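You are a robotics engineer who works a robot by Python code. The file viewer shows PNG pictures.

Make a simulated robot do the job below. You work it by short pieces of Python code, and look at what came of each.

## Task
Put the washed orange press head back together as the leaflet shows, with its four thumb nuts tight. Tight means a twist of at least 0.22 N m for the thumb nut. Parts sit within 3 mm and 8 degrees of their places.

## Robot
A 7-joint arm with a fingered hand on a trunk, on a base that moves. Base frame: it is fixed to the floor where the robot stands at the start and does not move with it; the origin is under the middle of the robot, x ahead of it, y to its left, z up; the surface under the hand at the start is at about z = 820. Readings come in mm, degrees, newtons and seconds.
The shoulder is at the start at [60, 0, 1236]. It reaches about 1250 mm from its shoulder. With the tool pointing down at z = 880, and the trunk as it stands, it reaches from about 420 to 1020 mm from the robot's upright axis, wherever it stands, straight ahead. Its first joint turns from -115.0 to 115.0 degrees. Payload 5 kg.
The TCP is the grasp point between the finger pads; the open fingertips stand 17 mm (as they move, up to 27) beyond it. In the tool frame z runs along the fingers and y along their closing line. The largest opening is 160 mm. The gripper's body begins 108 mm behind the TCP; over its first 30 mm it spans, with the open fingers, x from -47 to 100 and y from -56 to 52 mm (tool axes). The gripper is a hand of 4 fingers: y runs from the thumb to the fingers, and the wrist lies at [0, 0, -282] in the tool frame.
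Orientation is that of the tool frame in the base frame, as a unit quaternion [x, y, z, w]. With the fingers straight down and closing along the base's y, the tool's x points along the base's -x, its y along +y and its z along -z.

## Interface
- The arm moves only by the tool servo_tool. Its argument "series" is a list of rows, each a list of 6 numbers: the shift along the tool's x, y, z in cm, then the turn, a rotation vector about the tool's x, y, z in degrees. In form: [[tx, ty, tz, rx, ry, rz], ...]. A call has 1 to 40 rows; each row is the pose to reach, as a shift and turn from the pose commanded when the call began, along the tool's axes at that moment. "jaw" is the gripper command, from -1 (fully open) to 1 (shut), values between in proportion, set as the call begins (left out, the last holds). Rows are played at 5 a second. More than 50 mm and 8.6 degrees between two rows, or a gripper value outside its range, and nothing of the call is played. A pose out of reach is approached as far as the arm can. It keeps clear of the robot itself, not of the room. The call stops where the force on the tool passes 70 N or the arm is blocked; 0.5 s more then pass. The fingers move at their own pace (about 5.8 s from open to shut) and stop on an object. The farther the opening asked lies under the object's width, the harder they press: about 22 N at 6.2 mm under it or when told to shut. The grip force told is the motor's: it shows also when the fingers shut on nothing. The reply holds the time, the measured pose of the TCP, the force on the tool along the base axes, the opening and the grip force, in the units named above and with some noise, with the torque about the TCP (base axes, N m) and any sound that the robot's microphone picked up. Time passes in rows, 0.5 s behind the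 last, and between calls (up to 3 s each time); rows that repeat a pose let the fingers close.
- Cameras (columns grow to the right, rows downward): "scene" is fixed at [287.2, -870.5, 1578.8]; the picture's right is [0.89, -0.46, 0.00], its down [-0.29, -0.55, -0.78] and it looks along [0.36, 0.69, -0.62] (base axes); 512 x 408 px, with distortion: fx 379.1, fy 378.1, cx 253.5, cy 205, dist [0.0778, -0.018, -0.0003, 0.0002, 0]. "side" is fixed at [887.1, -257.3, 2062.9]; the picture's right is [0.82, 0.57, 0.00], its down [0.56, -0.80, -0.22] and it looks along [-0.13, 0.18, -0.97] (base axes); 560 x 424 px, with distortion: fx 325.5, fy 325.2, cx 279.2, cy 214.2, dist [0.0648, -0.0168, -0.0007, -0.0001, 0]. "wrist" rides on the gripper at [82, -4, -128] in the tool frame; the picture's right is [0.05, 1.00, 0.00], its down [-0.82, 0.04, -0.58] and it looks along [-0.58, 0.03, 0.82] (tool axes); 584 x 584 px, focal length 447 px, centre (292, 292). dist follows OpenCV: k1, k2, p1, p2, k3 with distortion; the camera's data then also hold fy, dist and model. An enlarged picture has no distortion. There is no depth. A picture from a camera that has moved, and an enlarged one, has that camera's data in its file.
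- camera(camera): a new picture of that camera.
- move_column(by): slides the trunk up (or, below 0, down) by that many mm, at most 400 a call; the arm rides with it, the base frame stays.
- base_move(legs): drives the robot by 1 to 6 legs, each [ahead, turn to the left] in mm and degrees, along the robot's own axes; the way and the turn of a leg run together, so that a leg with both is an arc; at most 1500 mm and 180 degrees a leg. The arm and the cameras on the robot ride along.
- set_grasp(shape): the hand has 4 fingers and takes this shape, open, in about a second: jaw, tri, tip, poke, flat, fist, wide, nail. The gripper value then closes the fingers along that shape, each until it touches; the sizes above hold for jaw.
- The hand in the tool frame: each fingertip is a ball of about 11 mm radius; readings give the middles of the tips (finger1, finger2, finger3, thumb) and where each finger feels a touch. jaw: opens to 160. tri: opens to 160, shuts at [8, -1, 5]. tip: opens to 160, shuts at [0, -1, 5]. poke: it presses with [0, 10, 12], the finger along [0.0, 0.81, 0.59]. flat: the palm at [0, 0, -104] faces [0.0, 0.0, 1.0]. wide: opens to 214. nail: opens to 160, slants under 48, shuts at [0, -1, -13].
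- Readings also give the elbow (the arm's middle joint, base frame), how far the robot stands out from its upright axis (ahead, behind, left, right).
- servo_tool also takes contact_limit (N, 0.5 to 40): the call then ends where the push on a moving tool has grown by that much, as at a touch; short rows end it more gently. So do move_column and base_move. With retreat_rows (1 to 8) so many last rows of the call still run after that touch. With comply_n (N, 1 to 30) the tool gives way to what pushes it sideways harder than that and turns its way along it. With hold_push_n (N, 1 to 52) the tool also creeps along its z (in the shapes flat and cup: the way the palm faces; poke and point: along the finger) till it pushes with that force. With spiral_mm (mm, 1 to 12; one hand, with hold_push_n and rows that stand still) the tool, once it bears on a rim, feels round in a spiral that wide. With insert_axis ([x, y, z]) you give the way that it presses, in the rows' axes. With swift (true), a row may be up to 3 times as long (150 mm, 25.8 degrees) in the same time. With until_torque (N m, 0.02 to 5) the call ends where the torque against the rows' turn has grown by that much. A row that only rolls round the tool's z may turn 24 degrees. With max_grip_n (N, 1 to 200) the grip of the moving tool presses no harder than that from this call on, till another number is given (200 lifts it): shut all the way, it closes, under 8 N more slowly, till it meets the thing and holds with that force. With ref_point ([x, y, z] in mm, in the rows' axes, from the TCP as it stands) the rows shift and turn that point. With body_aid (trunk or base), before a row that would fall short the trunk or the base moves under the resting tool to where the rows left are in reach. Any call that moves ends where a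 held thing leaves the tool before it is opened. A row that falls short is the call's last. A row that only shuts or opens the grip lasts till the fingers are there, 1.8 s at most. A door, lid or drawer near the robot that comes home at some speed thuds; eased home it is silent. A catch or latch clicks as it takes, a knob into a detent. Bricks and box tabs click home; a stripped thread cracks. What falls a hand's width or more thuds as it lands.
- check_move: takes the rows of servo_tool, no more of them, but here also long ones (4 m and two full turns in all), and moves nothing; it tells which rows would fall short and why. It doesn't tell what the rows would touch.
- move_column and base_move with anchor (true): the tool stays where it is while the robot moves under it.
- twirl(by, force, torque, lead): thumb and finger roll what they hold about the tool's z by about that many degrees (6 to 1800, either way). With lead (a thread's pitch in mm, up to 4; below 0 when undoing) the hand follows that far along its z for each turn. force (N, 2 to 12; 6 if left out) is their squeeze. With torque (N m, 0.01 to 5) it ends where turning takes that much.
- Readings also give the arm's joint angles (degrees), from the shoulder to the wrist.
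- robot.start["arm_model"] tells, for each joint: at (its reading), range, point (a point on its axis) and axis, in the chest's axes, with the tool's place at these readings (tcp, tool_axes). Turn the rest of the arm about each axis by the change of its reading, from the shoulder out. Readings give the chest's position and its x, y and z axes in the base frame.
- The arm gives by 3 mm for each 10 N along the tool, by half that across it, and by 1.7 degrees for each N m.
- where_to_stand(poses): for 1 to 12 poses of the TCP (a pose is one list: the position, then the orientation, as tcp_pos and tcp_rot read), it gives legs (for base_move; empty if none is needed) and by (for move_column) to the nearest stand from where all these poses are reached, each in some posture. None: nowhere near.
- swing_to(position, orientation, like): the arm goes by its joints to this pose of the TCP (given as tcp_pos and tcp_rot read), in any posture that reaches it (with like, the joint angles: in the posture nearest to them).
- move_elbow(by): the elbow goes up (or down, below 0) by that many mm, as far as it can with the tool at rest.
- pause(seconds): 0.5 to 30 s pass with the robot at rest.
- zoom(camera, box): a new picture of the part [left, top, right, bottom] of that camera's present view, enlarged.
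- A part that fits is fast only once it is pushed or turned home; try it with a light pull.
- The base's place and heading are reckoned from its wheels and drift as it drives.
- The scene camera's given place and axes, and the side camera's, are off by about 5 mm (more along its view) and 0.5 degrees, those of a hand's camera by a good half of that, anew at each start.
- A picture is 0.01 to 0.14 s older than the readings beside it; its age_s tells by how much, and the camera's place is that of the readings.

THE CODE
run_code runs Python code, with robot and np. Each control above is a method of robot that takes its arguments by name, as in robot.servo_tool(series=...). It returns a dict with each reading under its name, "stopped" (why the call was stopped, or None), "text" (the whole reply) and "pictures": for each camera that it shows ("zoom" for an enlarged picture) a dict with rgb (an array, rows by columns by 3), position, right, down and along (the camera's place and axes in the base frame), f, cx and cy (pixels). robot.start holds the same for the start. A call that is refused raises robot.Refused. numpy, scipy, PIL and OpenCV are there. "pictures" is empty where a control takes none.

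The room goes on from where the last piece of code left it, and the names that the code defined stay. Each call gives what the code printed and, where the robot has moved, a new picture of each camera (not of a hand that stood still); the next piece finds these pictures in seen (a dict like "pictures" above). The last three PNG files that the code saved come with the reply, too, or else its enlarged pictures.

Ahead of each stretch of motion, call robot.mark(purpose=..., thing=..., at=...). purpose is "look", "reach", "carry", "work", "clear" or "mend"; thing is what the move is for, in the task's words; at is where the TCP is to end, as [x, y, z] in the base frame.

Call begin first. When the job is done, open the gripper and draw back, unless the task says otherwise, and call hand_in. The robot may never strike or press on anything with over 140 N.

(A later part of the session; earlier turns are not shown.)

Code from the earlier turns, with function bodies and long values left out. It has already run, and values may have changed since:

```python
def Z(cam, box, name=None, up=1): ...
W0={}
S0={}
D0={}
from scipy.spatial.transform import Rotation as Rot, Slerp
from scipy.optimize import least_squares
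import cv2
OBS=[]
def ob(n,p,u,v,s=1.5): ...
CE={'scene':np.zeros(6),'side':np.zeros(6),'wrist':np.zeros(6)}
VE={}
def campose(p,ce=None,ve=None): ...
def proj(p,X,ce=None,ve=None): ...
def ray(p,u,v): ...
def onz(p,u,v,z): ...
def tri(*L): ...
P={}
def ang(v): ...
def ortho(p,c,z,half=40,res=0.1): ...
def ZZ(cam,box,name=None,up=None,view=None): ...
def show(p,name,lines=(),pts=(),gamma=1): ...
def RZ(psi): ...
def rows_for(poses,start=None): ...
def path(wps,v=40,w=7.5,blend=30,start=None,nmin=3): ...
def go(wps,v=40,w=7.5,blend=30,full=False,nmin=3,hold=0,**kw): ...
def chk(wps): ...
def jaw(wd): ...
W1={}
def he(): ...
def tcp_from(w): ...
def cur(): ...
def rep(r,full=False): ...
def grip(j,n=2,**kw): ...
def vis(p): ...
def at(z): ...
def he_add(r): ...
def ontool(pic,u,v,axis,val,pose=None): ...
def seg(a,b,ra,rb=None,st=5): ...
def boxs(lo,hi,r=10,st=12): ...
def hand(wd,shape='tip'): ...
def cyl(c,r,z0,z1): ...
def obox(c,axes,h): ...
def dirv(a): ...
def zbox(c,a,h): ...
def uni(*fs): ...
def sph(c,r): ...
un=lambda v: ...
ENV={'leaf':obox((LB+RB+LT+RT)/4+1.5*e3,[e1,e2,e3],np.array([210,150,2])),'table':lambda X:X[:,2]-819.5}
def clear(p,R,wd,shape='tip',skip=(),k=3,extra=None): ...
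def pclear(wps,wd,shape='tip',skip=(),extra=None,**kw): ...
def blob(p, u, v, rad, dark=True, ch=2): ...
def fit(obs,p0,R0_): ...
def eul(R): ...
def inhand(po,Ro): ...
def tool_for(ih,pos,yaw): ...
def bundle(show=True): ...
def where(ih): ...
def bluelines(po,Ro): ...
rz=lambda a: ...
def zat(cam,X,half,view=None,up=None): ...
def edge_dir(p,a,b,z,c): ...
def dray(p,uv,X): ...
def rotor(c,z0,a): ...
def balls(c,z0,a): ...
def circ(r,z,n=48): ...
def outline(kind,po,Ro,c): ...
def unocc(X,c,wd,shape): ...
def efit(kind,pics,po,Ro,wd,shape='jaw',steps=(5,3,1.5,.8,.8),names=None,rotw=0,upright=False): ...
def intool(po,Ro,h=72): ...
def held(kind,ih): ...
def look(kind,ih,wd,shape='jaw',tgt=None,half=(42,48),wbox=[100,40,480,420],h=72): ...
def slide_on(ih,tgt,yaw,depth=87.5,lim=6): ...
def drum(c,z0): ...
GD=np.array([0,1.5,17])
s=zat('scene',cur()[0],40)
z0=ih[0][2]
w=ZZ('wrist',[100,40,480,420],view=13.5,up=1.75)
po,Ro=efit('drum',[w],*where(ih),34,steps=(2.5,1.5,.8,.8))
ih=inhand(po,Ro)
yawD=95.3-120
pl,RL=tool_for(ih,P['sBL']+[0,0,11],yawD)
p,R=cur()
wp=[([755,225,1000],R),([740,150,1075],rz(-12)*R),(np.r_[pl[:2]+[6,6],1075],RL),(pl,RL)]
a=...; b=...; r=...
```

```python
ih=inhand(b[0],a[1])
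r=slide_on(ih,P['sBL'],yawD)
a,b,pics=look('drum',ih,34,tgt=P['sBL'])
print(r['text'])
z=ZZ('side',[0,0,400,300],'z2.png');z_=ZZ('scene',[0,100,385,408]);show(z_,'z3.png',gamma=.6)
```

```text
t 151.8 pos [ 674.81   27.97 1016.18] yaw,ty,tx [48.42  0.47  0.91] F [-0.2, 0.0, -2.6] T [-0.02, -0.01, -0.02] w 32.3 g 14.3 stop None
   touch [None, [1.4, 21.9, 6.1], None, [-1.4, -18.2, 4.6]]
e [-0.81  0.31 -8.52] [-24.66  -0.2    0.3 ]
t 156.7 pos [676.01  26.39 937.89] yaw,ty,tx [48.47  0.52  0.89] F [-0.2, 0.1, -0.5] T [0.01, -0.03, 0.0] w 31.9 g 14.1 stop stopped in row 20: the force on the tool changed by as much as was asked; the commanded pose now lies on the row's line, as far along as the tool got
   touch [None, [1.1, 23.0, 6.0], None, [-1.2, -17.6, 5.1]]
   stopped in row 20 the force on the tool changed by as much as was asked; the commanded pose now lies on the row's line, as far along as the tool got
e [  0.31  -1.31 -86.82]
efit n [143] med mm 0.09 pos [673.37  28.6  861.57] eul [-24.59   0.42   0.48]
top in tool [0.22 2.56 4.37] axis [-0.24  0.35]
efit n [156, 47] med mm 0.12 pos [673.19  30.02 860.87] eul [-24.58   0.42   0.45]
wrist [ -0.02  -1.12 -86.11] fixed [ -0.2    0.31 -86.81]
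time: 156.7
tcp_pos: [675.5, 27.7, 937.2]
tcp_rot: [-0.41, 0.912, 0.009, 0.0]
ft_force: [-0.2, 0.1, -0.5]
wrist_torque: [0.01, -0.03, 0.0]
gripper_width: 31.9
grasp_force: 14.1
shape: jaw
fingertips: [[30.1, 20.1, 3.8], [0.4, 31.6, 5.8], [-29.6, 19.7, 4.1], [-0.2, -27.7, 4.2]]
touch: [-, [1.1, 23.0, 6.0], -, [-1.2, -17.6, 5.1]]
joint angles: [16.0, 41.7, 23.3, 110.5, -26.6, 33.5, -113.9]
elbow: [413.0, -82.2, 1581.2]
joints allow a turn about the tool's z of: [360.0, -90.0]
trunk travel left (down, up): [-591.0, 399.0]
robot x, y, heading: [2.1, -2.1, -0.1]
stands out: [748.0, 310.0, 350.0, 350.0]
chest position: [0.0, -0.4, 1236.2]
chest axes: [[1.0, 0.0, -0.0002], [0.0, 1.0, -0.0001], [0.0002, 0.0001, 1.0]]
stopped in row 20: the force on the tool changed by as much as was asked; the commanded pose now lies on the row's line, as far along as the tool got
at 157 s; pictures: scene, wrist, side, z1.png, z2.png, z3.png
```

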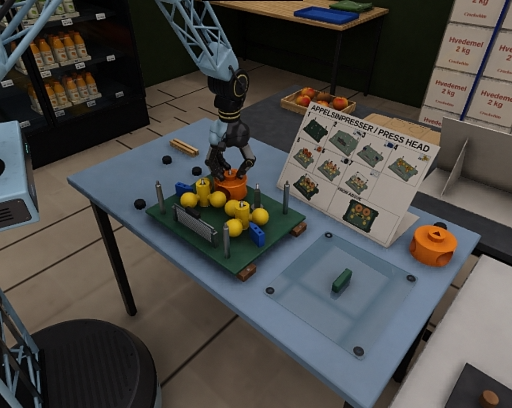

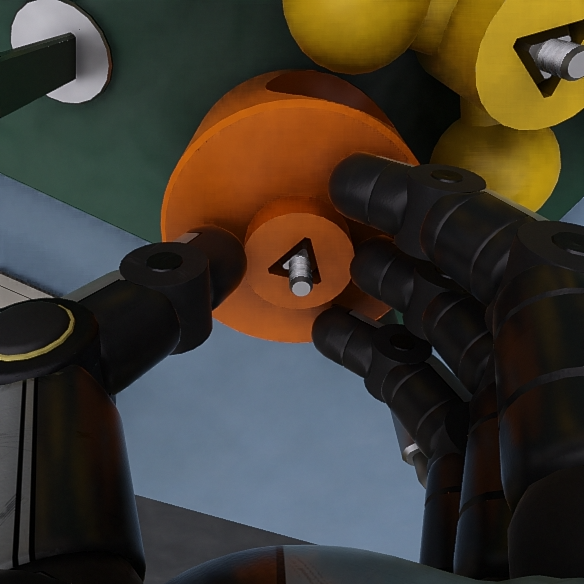

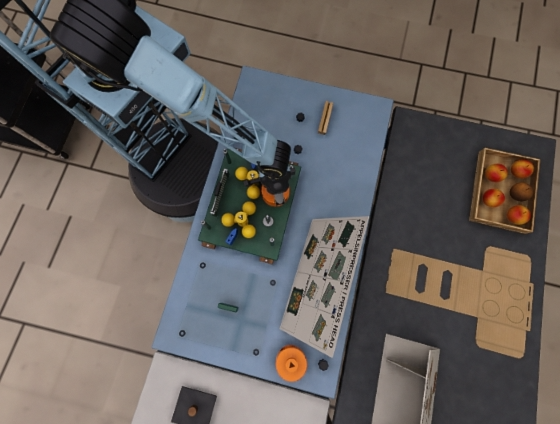

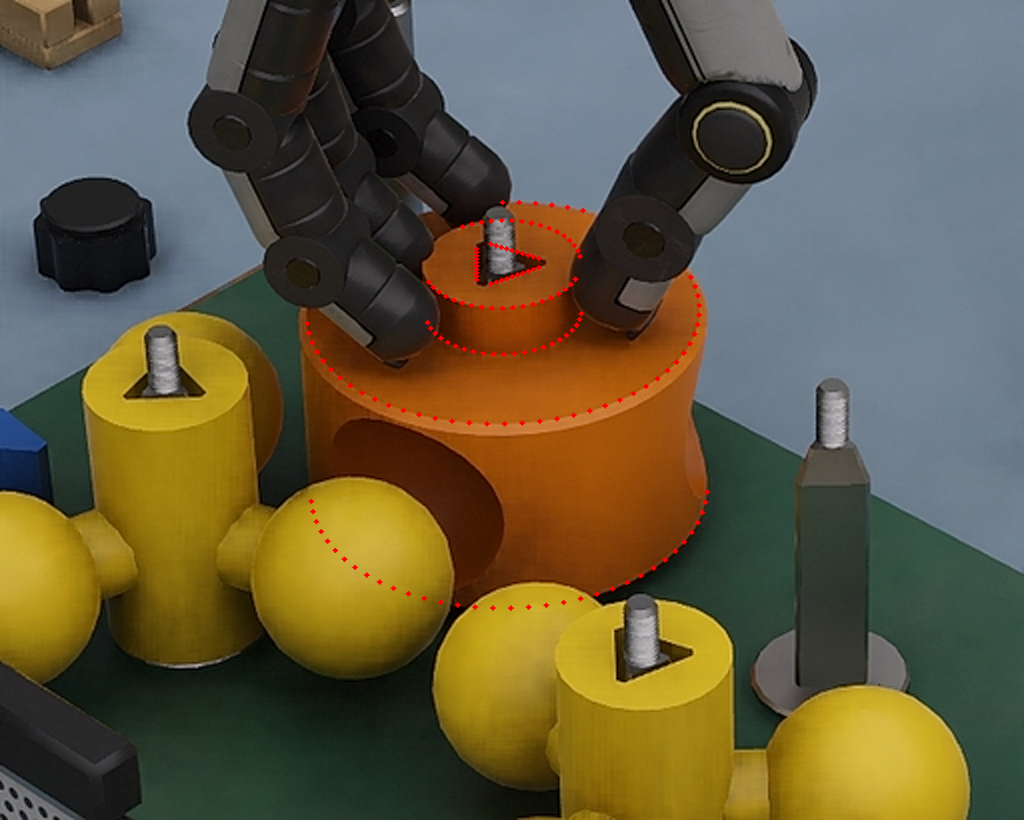

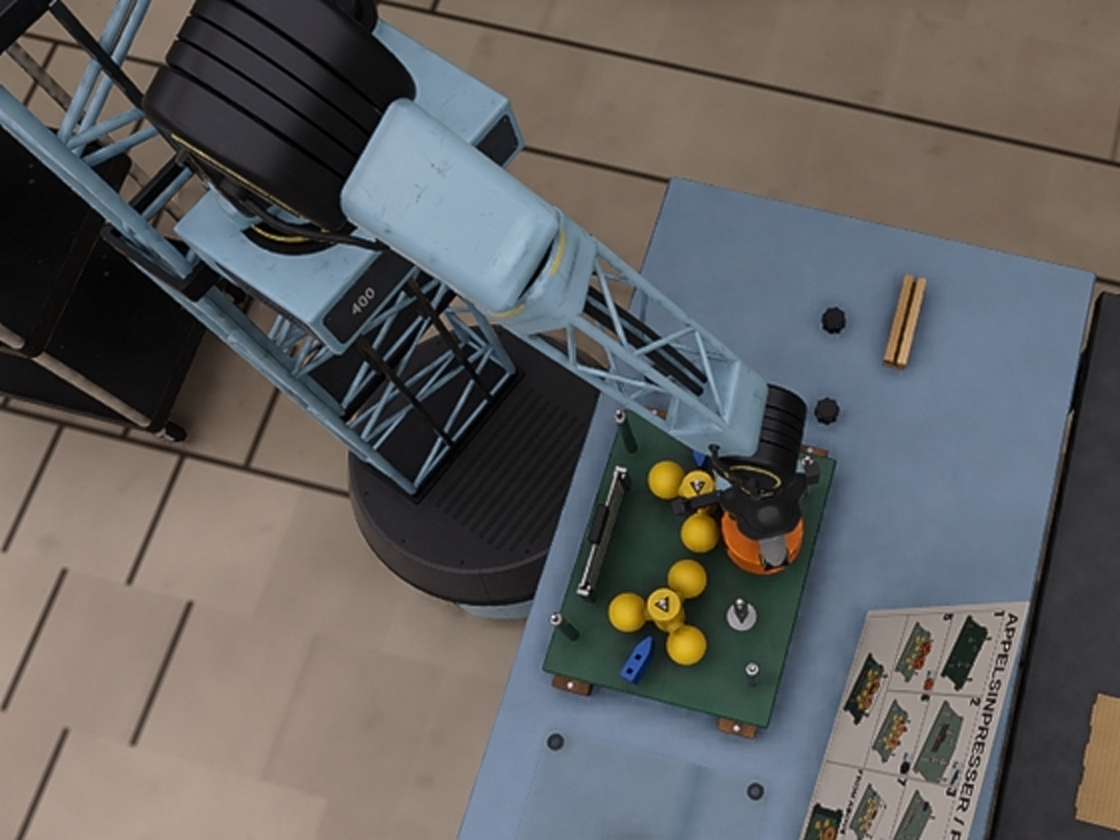

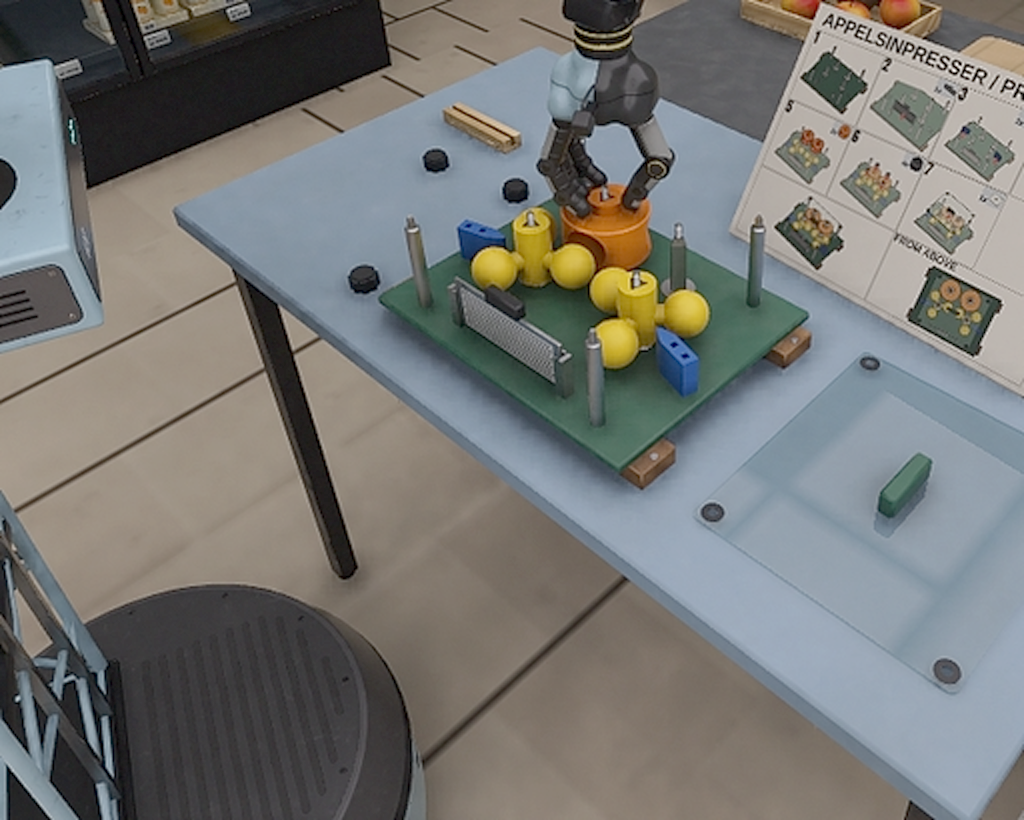

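```python
ENV['drumL']=drum(P['sBL'],860.6)
print('cart',onz(z,175,432,0),onz(z,245,300,0),'base',onz(z,350,465,300),onz(z,470,603,200))
f=ZZ('side',[0,124,400,424],'z1.png')
print('table corner',onz(f,153*2.8,(348-124)*2.8,820),'leg',onz(z_,345,575,0),onz(z_,175,210,820))
p,R=cur()
wp=[(p+[0,0,90],R),(p+[-10,-30,190],R)]
if pclear(wp,54,'jaw',v=32,skip=('drumL','sBL'))>8:
    robot.mark(purpose='clear',thing='orange drum',at=wp[-1][0].tolist())
    r=grip(jaw(54),2,max_grip_n=20)
    r=go(wp,v=30,full=True)
```

```text
cart [-765.2 -344.9    0. ] [-863.35    7.82    0.  ] base [-189.43 -184.68  300.  ] [ 146.27 -268.54  200.  ]
table corner [ 645.43 -660.5   820.  ] leg [285.89 410.67  -0.  ] [224.7  421.33 820.  ]
clear [('rotL', (18.6, [30.0, 40.0, 1.0], [676.0, 26.0, 943.0])), ('postBL', (19.8, [-30.0, 53.0, -30.0], [676.0, 26.0, 943.0])), ('sFL', (28.0, [30.0, 49.0, -14.0], [676.0, 26.0, 943.0]))]
t 158.4 pos [676.12  26.42 937.78] yaw,ty,tx [48.46  0.52  0.89] F [-0.29, 0.01, 0.22] T [-0.01, -0.06, 0.04] w 54.9 g 0.1 stop None
   touch [None, None, None, [6.9, -46.4, 18.5]]
t 160.7 pos [ 665.51   -1.98 1126.56] yaw,ty,tx [48.4   0.5   0.91] F [-0.5, -0.5, 0.7] T [0.01, 0.0, 0.03] w 53.6 g 0.1 stop None
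time: 160.7
tcp_pos: [664.2, -1.7, 1128.2]
tcp_rot: [-0.41, 0.912, 0.008, 0.0]
ft_force: [-0.5, -0.5, 0.7]
wrist_torque: [0.01, 0.0, 0.03]
gripper_width: 53.6
grasp_force: 0.1
shape: jaw
fingertips: [[30.6, 36.8, 5.4], [0.1, 37.7, 7.0], [-29.9, 37.6, 6.0], [0.5, -40.4, 4.1]]
joint angles: [26.7, 25.8, 32.7, 108.7, -16.4, 50.8, -124.4]
elbow: [291.9, -93.2, 1672.1]
joints allow a turn about the tool's z of: [360.0, -90.0]
trunk travel left (down, up): [-591.0, 399.0]
robot x, y, heading: [2.1, -2.1, -0.1]
stands out: [741.0, 310.0, 350.0, 350.0]
chest position: [-0.2, -0.5, 1236.3]
chest axes: [[1.0, 0.0, 0.0], [0.0, 1.0, 0.0], [0.0, 0.0, 1.0]]
at 161 s; pictures: scene, wrist, side, z1.png
```

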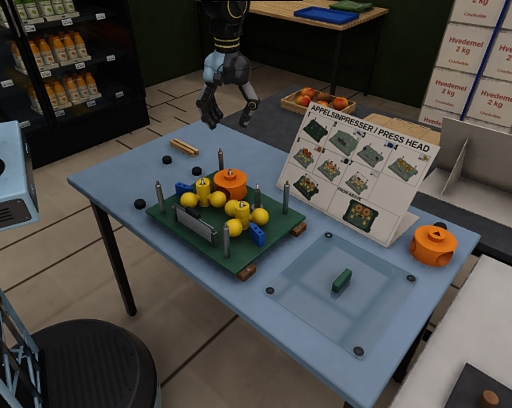

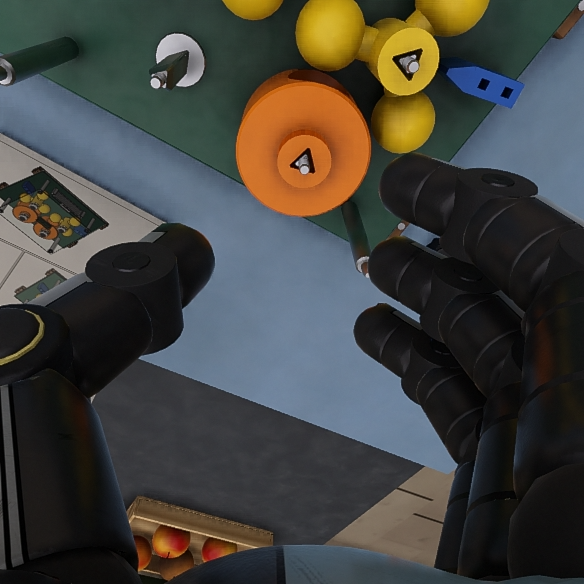

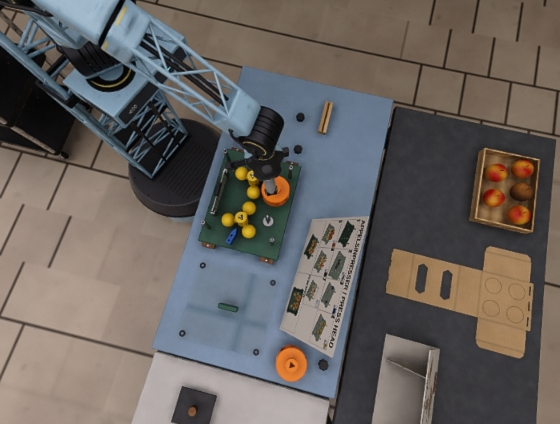

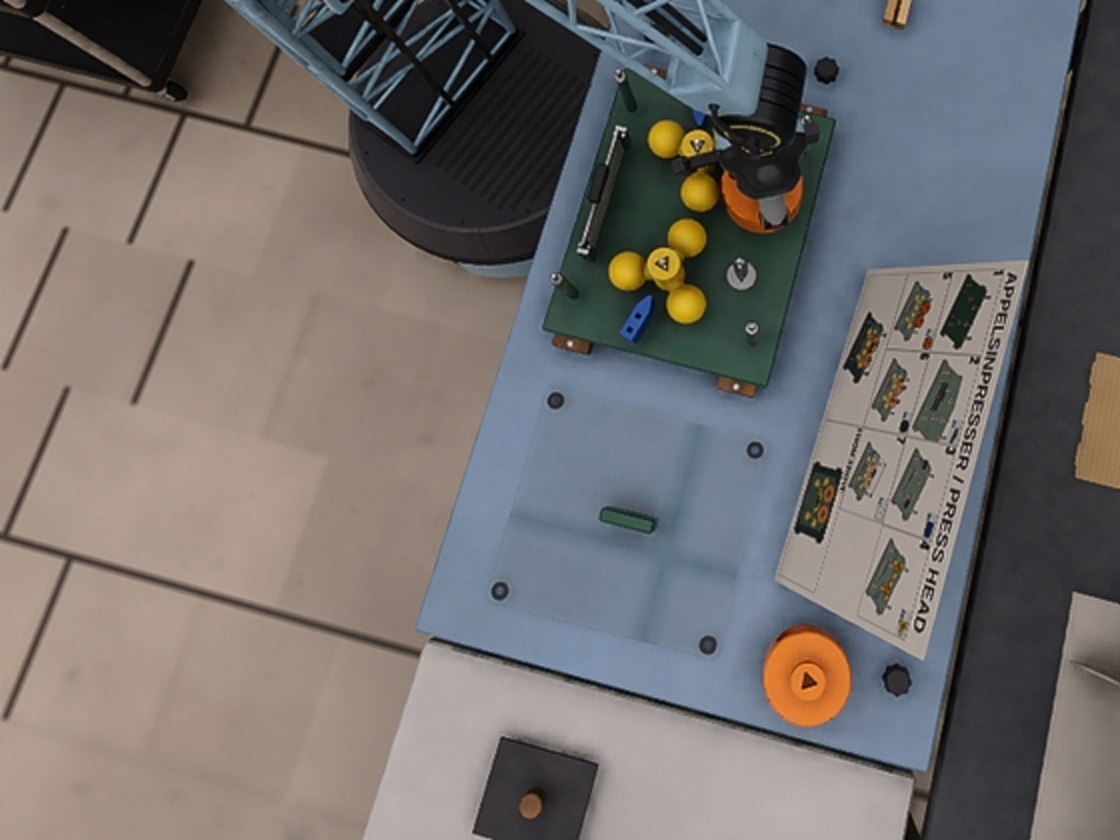

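```python
zz=[]
for n,rad in (('sBR',36),('sFL',36),('sBL',36)):
    z=zat('wrist',P[n],130,14);pr=proj(z,P[n]);q=blob(z,*pr,rad,dark=False);print(n,pr,np.array(q));zz.append((z,q,pr))
robot.mark(purpose='reach',thing='second orange drum',at=[1060,-431,896])
r=rep(robot.base_move(legs=[[0,-59],[408,0],[0,59]]),True)
```

```text
sBR [511.13 321.97] [508.92 327.35]
sFL [512.18 256.14] [506.55 263.65]
sBL [509.85 511.18] [505.5  515.45]
t 168.7 pos [ 876.03 -345.49 1128.48] yaw,ty,tx [48.79  0.46  0.85] F [-0.1, -0.4, -0.1] T [0.01, 0.0, 0.01] w 53.6 g 0.1 stop None
time: 168.7
tcp_pos: [875.1, -346.1, 1126.5]
tcp_rot: [-0.413, 0.911, 0.009, -0.001]
ft_force: [-0.1, -0.4, -0.1]
wrist_torque: [0.01, 0.0, 0.01]
gripper_width: 53.6
grasp_force: 0.1
shape: jaw
fingertips: [[30.6, 36.8, 5.4], [0.1, 37.7, 7.0], [-29.9, 37.6, 6.0], [0.5, -40.4, 4.1]]
joint angles: [26.6, 25.8, 32.7, 108.5, -16.5, 51.0, -124.4]
elbow: [506.1, -439.2, 1665.9]
trunk travel left (down, up): [-591.0, 399.0]
robot x, y, heading: [208.6, -344.2, 0.2]
stands out: [741.0, 310.0, 350.0, 350.0]
chest position: [210.7, -348.0, 1235.8]
chest axes: [[1.0, 0.0071, 0.0], [-0.0071, 1.0, 0.0002], [0.0, -0.0002, 1.0]]
at 169 s; pictures: scene, wrist, side, 301_zoom.png, 303_zoom.png, 305_zoom.png
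```

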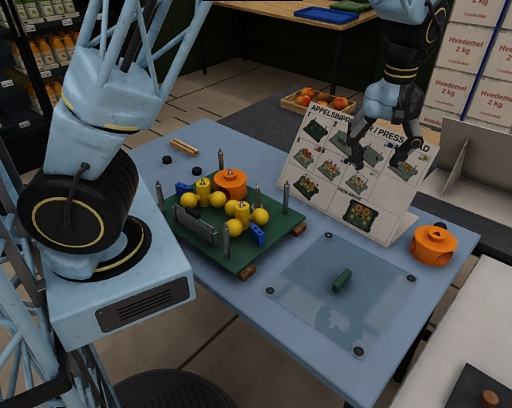

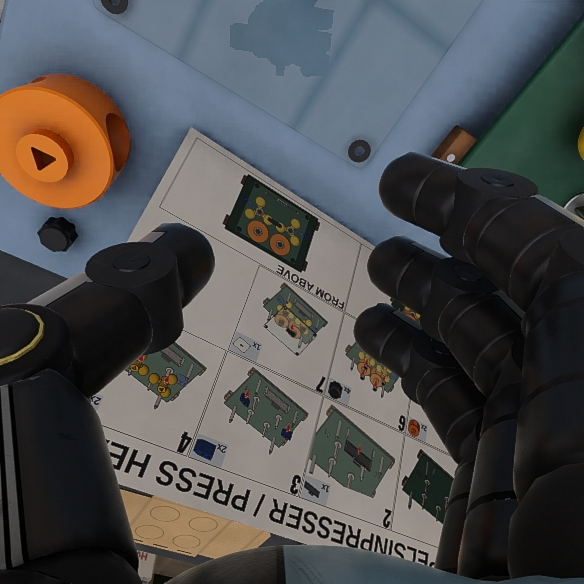

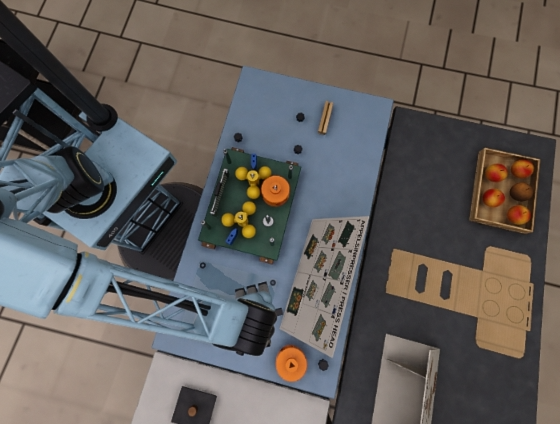

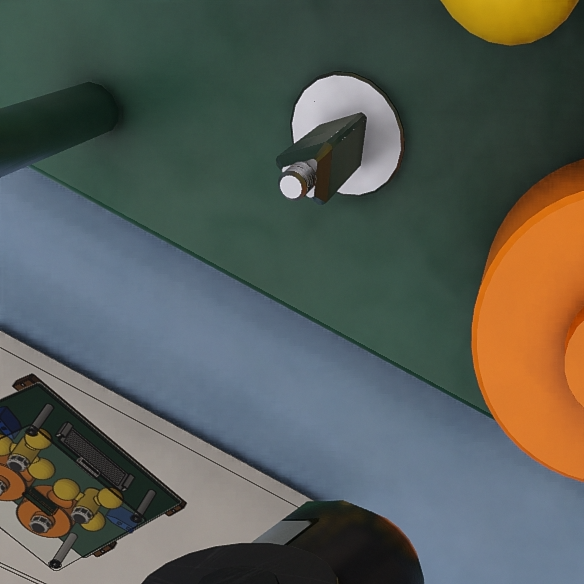

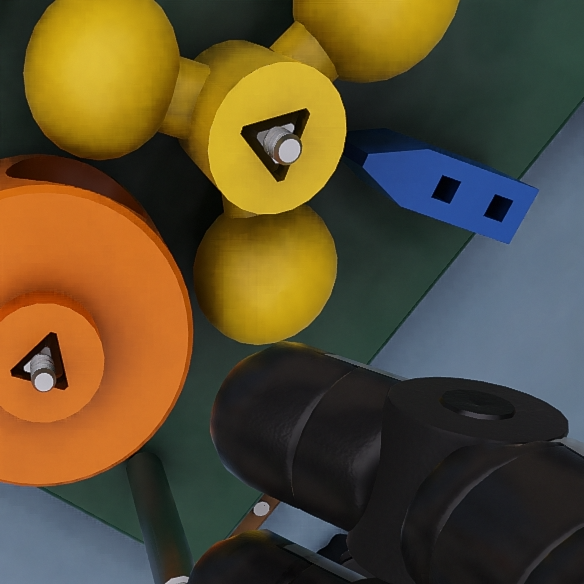

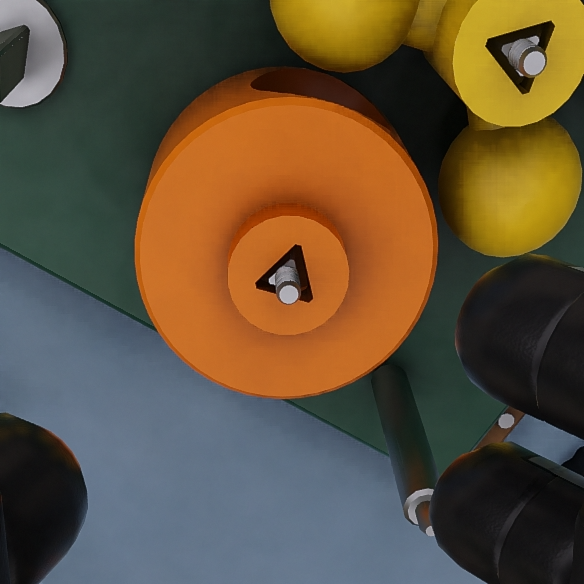

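```python
for n,(z,q,pr) in zip(('sBR','sFL','sBL'),zz): ob(n,z,*q,2)
bundle(['sBR','sFL','sBL','sFR','drum2','n4'])
wa=ZZ('wrist',[0,0,270,270],view=15,up=1.75);wb=ZZ('wrist',[290,40,500,250],view=15,up=1.75)
show(wa,'z1.png',gamma=.7);show(wb,'z2.png',gamma=.7);vis(wa);vis(wb)
```

```text
{'scene': array([-1.9 , -1.27, -4.71,  0.35, -0.03, -0.02]), 'side': array([-1.02,  1.56,  2.68,  0.07,  0.23,  0.15]), 'wrist': array([-0.4 , -0.1 , -3.86, -0.02,  0.2 ,  0.07])}
cost 35.492538292078194
drum2 [1060.71 -430.52  892.95] [0.9  0.68 1.5 ]
n4 [1159.24 -375.46  841.13] [0.99 0.7  1.52]
sBL [673.35  29.67 947.98] [0.36 0.42 1.5 ]
sBR [712.45 -75.04 948.03] [0.37 0.36 1.49]
sFL [578.91  20.03 948.12] [0.27 0.32 1.48]
sFR [ 634.8  -129.9   948.05] [0.34 0.36 1.49]
{'cBR': [452.5, 31.2], 'drum2': [185.7, 633.2], 'n4': [225.6, 930.9]}
{'cBL': [350.4, 567.5], 'scBR': [793.6, 599.8]}
at 169 s; pictures: z1.png, z2.png
```

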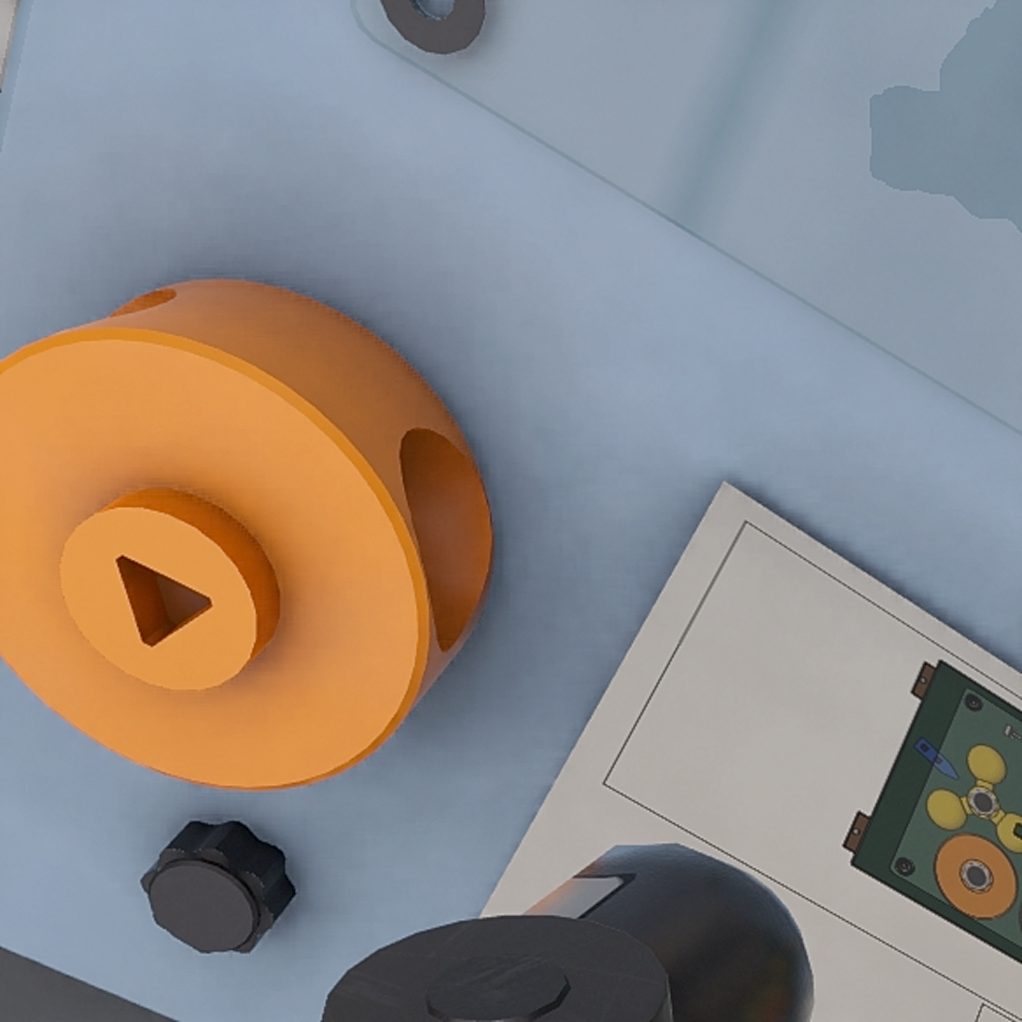

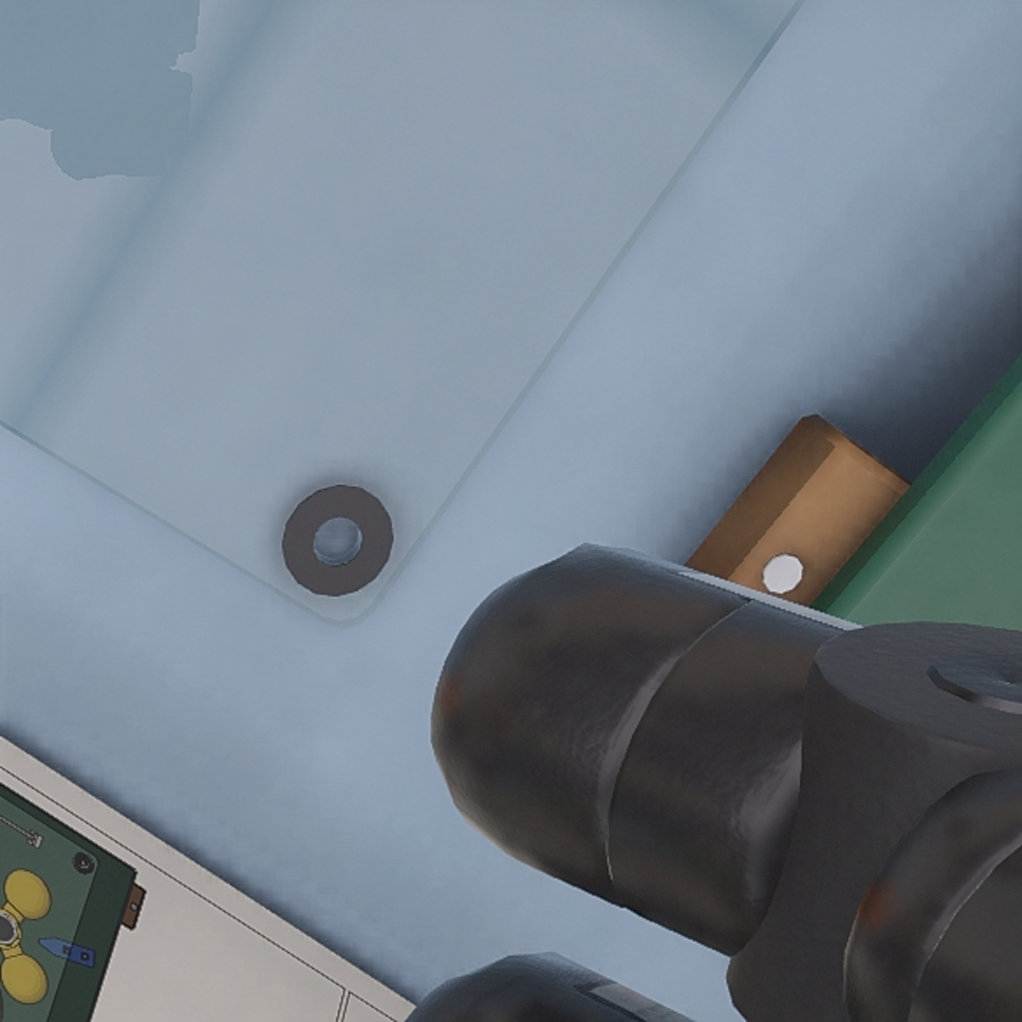

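```python
for o in OBS: o[1]['mv']=False
for q in list(W0.values())+list(W1.values()): q['mv']=False
BT=np.zeros(3);BC=np.array([210,-348,0.]);BO=[]
def bt():
    return cv2.Rodrigues(np.array([0,0,np.radians(BT[2])]))[0],np.array([BT[0],BT[1],0])
def campose(p,ce=None,ve=None):
    ce=CE if ce is None else ce; ve=VE if ve is None else ve
    e=ce[p['cam']]
    if p['cam']=='wrist' and p.get('view') in ve and not p.get('mv',True): e=e+ve[p['view']]
    R=np.array([p['right'],p['down'],p['along']]).T
    c,R=np.array(p['position'])+R@e[:3], R@cv2.Rodrigues(np.radians(e[3:]))[0]
    if p['cam']=='wrist' and p.get('mv',True):
        Q,t=bt();c=BC+Q@(c-BC)+t;R=Q@R
    return c,R
def tcp_from(w):
    t,Q=he(); R=Rot.from_matrix(np.array([w['right'],w['down'],w['along']]).T)*Q.inv();p=w['position']-R.apply(t)
    Q,t=bt();return BC+Q@(p-BC)+t,Rot.from_matrix(Q)*R
def rd(X):
    Q,t=bt();return (BC+Q.T@(np.array(X,float)-t-BC)).round(1).tolist()
def fitbt():
    def f(x):
        BT[:]=x;return np.concatenate([(onz(p,u,v,X[2])-X)[:2] for X,p,u,v in BO])
    s=least_squares(f,BT.copy(),diff_step=None);BT[:]=s.x;print('BT',BT,'res',s.fun)
BO+=[(P['drum2'].copy(),wa,161,600),(P['n4'].copy(),wa,201,907),(P['cBL'].copy(),wb,337.5,541),(P['scBR'].copy(),wb,783,574)]
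fitbt()
LB=tri((S0['rot2'],734,678),(D0['rot2'],323,749));RB=tri((S0['cover'],776,134),(D0['drum2'],403,55),(wa,724,481));LT=tri((S0['leaf'],217,58),(D0['leaf'],763,58));RT=tri((S0['leaf'],866,294),(D0['drum2'],1019,386));print(RB,RT)
e1=un(LB-RB);e2=un(RT-RB);e3=np.cross(e1,e2)
ENV['leaf']=obox((RB+RT)/2+210*e1+1.5*e3,[e1,e2,e3],np.array([210,150,2]))
for psi in (-100,-80,-60,-40,-20,0,20,40,60,80):
    print(psi,[c[:2] for c in clear(P['drum2']+[0,0,3],RZ(psi),54,'jaw',skip=('drum2',),k=1)+clear(P['drum2']+[0,0,43],RZ(psi),54,'jaw',skip=('drum2',),k=1)],[c[:2] for c in clear(np.r_[P['sBR'][:2],936],RZ(psi+44.5),54,'jaw',skip=('sBR',),k=2)])
```

```text
BT [1.46 1.88 0.4 ] res [-0.12  0.12  0.54 -0.29 -0.12  0.22 -0.29 -0.05]
[ 968.52 -366.86  826.32] [1113.54 -321.09 1084.74]
-100 [(-4.8, 'leaf'), (6.1, 'leaf')] [(18.4, 'drumL'), (22.5, 'rotR')]
-80 [(9.0, 'leaf'), (29.3, 'leaf')] [(8.4, 'drumL'), (25.5, 'rotR')]
-60 [(29.9, 'leaf'), (33.9, 'leaf')] [(5.8, 'drumL'), (24.7, 'rotR')]
-40 [(22.2, 'leaf'), (18.0, 'leaf')] [(10.7, 'drumL'), (30.1, 'rotR')]
-20 [(10.6, 'leaf'), (12.8, 'leaf')] [(14.2, 'drumL'), (18.0, 'postBR')]
0 [(12.4, 'leaf'), (19.7, 'leaf')] [(7.8, 'drumL'), (9.8, 'postBR')]
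20 [(16.7, 'leaf'), (15.1, 'leaf')] [(5.9, 'drumL'), (16.9, 'postBR')]
40 [(9.3, 'leaf'), (14.0, 'leaf')] [(11.6, 'drumL'), (11.9, 'rotR')]
60 [(15.0, 'leaf'), (21.1, 'leaf')] [(13.2, 'rotR'), (22.5, 'sFR')]
80 [(26.9, 'leaf'), (34.0, 'leaf')] [(17.7, 'rotR'), (28.0, 'sFR')]
at 169 s; pictures: none, as the robot has not moved
```

```python
Rg=RZ(72);pg=P['drum2']-[0,0,14]-Rg.apply(GD)
wp=[(pg+[-75,-15,120],Rg),(pg+[0,0,36],Rg)]
c=robot.check_move(series=rows_for([(np.array(a,float),b) for a,b in wp+[(pg,Rg),(pg+[-200,50,150],Rg),(P['sBR']+[0,0,110],RZ(116.5)),(P['sBR']-[0,0,15],RZ(116.5))]]))['text'];print(c)
if pclear(wp,54,'jaw',v=30)>12 and c.startswith('every'):
    r=go(wp,v=30,hold=1)
    w=ZZ('wrist',[100,10,480,390],view=16,up=1.75)
    po,Ro=efit('drum',[w],P['drum2']-[0,0,72],rz(21.2),53,names=['z1.png'],steps=(2.5,1.5,.8,.8));top=po+Ro.apply([0,0,72]);print(top-P['drum2'])
    if np.linalg.norm(top-P['drum2'])<3:
        pg=top-[0,0,14]-Rg.apply(GD)
        r=go([(pg+[0,0,1.5],Rg)],v=5,contact_limit=3);e=cur()[1].inv().apply(top-cur()[0]);print(e)
        if abs(e[0])<1.8 and e[2]<7:
            r=rep(robot.servo_tool(series=[[0]*6]*5,hold_push_n=4))
            if 'touch' in r or r['ft_force'][2]>2:
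                r=rep(robot.servo_tool(series=[[0]*6]*7,hold_push_n=4,jaw=jaw(22),max_grip_n=14))
        w=ZZ('wrist',[100,40,480,420],view=13.5,up=1.75);po,Ro=efit('drum',[w],po,Ro,34,steps=(2.5,1.5,.8,.8),names=['z1.png']);intool(po,Ro)
    s=zat('scene',cur()[0],60);show(s,'z2.png',gamma=.6)
```

```text
every row is in reach
fingertips at the last pose, as now bent (base frame): [[693.0, -124.0, 926.0], [678.0, -97.0, 925.0], [666.0, -70.0, 926.0], [748.0, -63.0, 928.0]]
clear [('drum2', (25.5, [0.0, 37.0, 6.0], [1062.0, -431.0, 932.0])), ('leaf', (28.1, [-30.0, 49.0, -14.0], [1062.0, -431.0, 932.0])), ('table', (95.4, [30.0, 37.0, 6.0], [1062.0, -431.0, 932.0]))]
t 171.9 pos [1062.48 -430.25  931.94] yaw,ty,tx [71.99  0.12  0.05] F [0.2, -0.1, 0.4] T [-0.03, -0.01, 0.01] w 53.6 g 0.1 stop None
efit n [167] med mm 0.11 pos [1060.56 -430.46  821.72] eul [21.35  0.01  0.35]
[-0.13 -0.38  0.78]
t 174.1 pos [1061.1  -433.07  896.47] yaw,ty,tx [71.99  0.12  0.08] F [0.8, 0.0, 1.1] T [-0.01, -0.03, 0.0] w 53.6 g 0.0 stop None
[-1.9   1.17  2.76]
efit n [143] med mm 0.09 pos [1059.95 -431.06  820.58] eul [21.15 -0.03  0.15]
top in tool [-1.36  1.68  3.9 ] axis [0.11 0.12]
at 174 s; pictures: scene, wrist, side, z1.png, z2.png
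```

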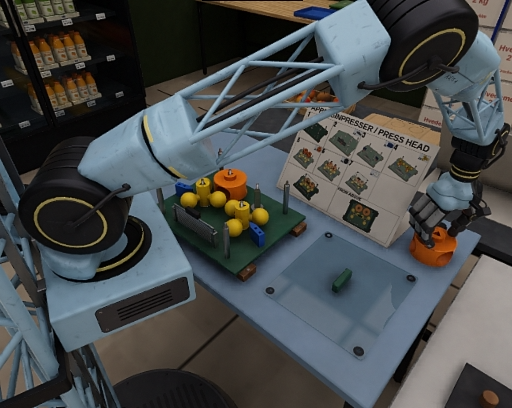

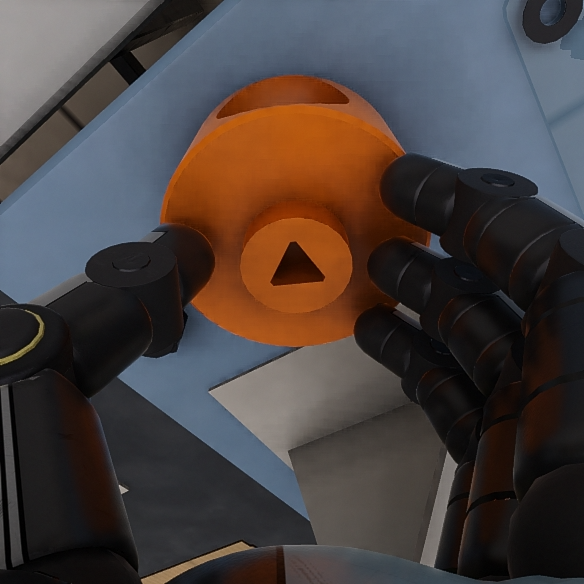

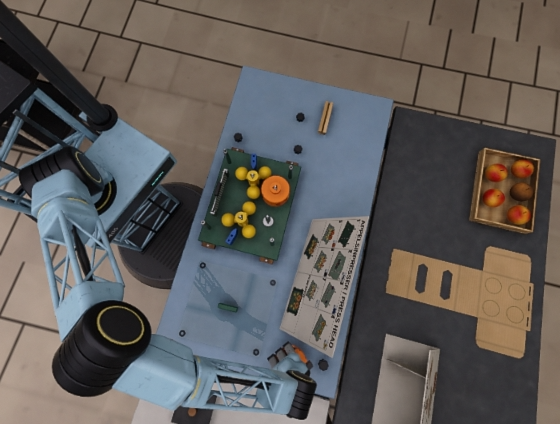

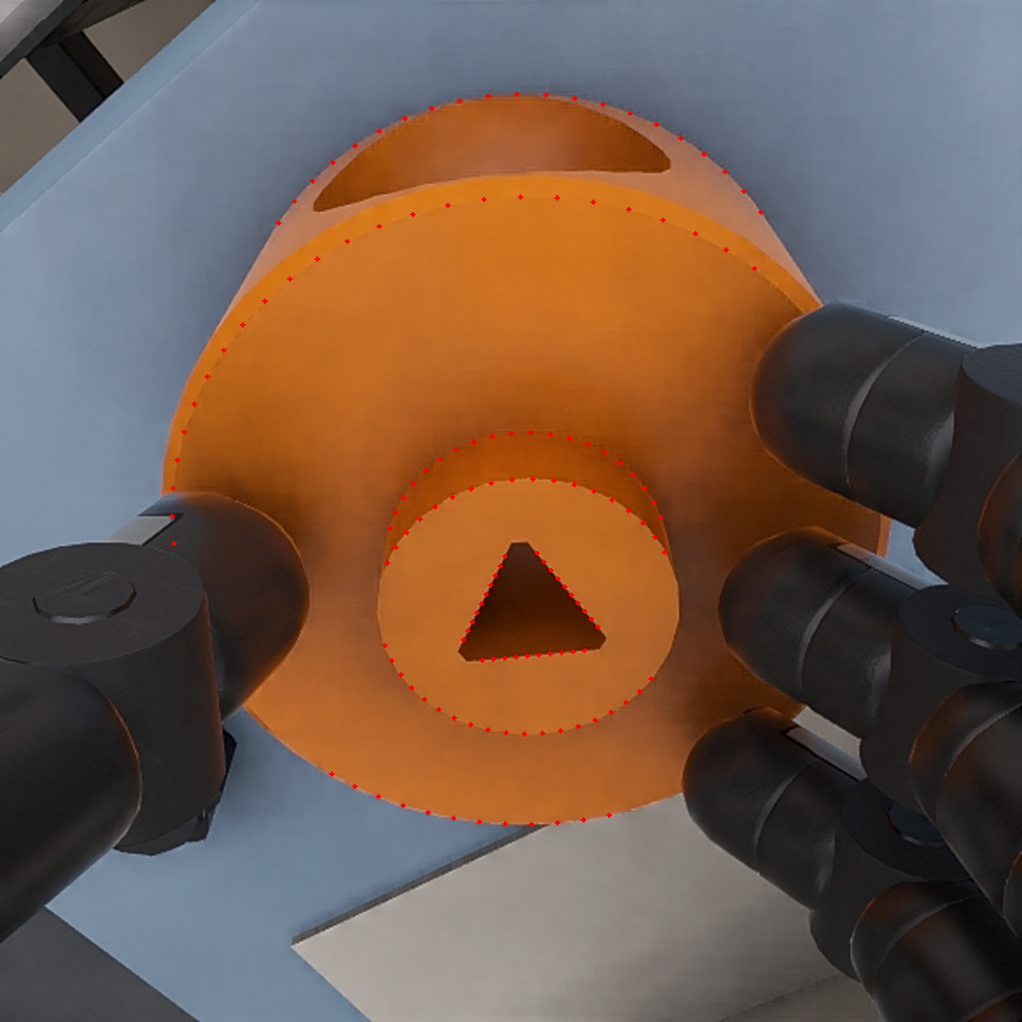

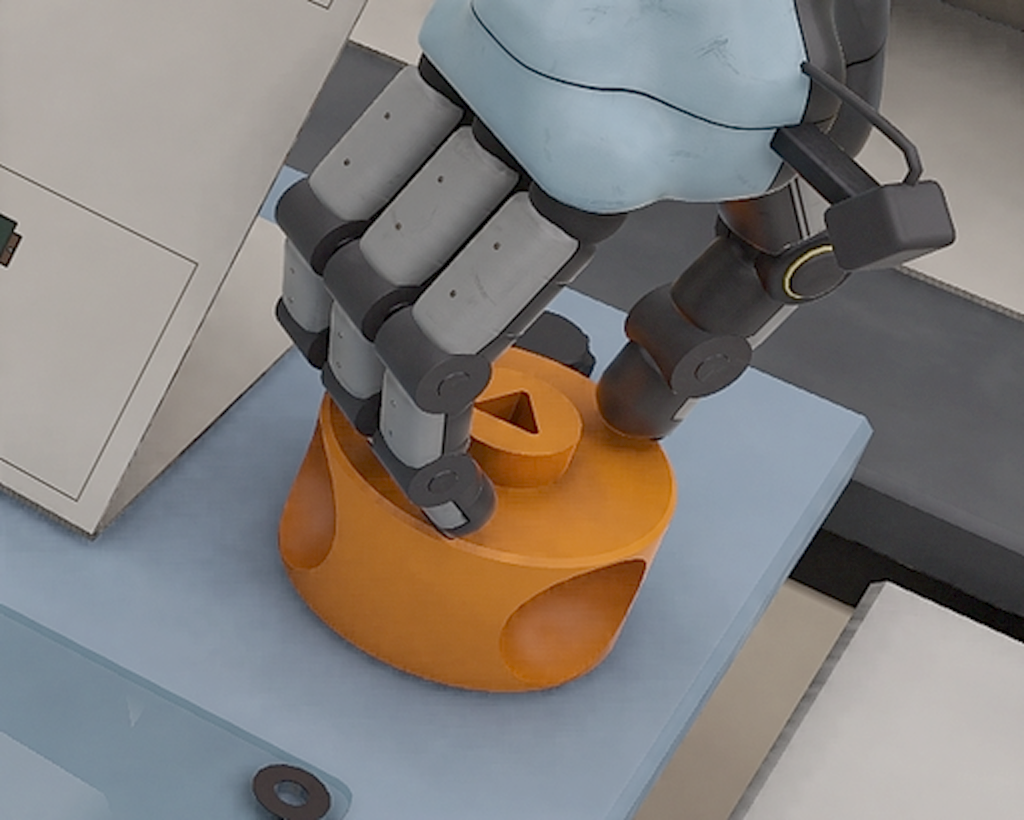

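```python
r=rep(robot.servo_tool(series=[[-0.1,0,0,0,0,0]]*4,hold_push_n=3))
w=ZZ('wrist',[100,40,480,420],view=13.5,up=1.75);po,Ro=efit('drum',[w],po,Ro,54,steps=(2.5,1.5,.8,.8));intool(po,Ro)
r=rep(robot.servo_tool(series=[[0]*6]*7,hold_push_n=4,jaw=jaw(22),max_grip_n=14))
w=ZZ('wrist',[100,40,480,420],view=13.5,up=1.75);po,Ro=efit('drum',[w],po,Ro,34,steps=(2.5,1.5,.8,.8));intool(po,Ro)
ih=inhand(po,Ro)
if r['gripper_width']>30:
    robot.mark(purpose='carry',thing='second orange drum',at=rd([*P['sBR'][:2],937]))
    p,R=cur();r=go([(p+[0,0,10],R)],v=4,hold=1)
    w=ZZ('wrist',[100,40,480,420],view=13.5,up=1.75);po,Ro=efit('drum',[w],*where(ih),34,steps=(2.5,1.5,.8,.8),names=['z1.png']);intool(po,Ro);print(r['fingertips'])
```

```text
t 175.4 pos [1062.18 -431.93  896.52] yaw,ty,tx [72.05  0.13  0.03] F [-0.48, -0.88, 2.32] T [0.0, 0.04, 0.02] w 53.6 g 0.0 stop None
   touch [[29.9, 36.5, 18.9], [0.6, 36.7, 19.0], None, [-1.0, -44.6, 18.0]]
efit n [158] med mm 0.09 pos [1060.76 -430.79  821.04] eul [21.31 -0.13  0.15]
top in tool [-0.42  1.8   3.49] axis [0.19 0.21]
t 177.6 pos [1060.03 -431.4   895.09] yaw,ty,tx [72.01  0.45  0.1 ] F [0.68, -0.29, 3.37] T [0.04, 0.16, 0.0] w 35.0 g 14.2 stop None
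   touch [None, [-0.4, 26.1, 11.0], None, [1.9, -18.3, 5.2]]
efit n [99] med mm 0.12 pos [1057.09 -430.43  819.77] eul [23.14  2.67  0.24]
top in tool [-0.76 -0.21  3.39] axis [-0.54 -2.15]
t 179.1 pos [1062.42 -431.14  904.77] yaw,ty,tx [72.02  0.05  0.11] F [0.2, -1.0, -2.6] T [-0.03, -0.01, -0.01] w 30.8 g 13.6 stop None
   touch [None, [-0.7, 24.1, 7.1], None, [0.8, -17.4, 5.9]]
efit n [102] med mm 0.12 pos [1060.31 -430.19  828.41] eul [21.92  0.97 -0.03]
top in tool [-0.66  1.14  4.38] axis [-0.42 -0.83]
[[30.6, 19.1, 4.8], [-0.5, 32.8, 7.9], [-29.9, 20.6, 4.2], [-0.1, -26.5, 3.6]]
at 179 s; pictures: scene, wrist, side, z1.png
```

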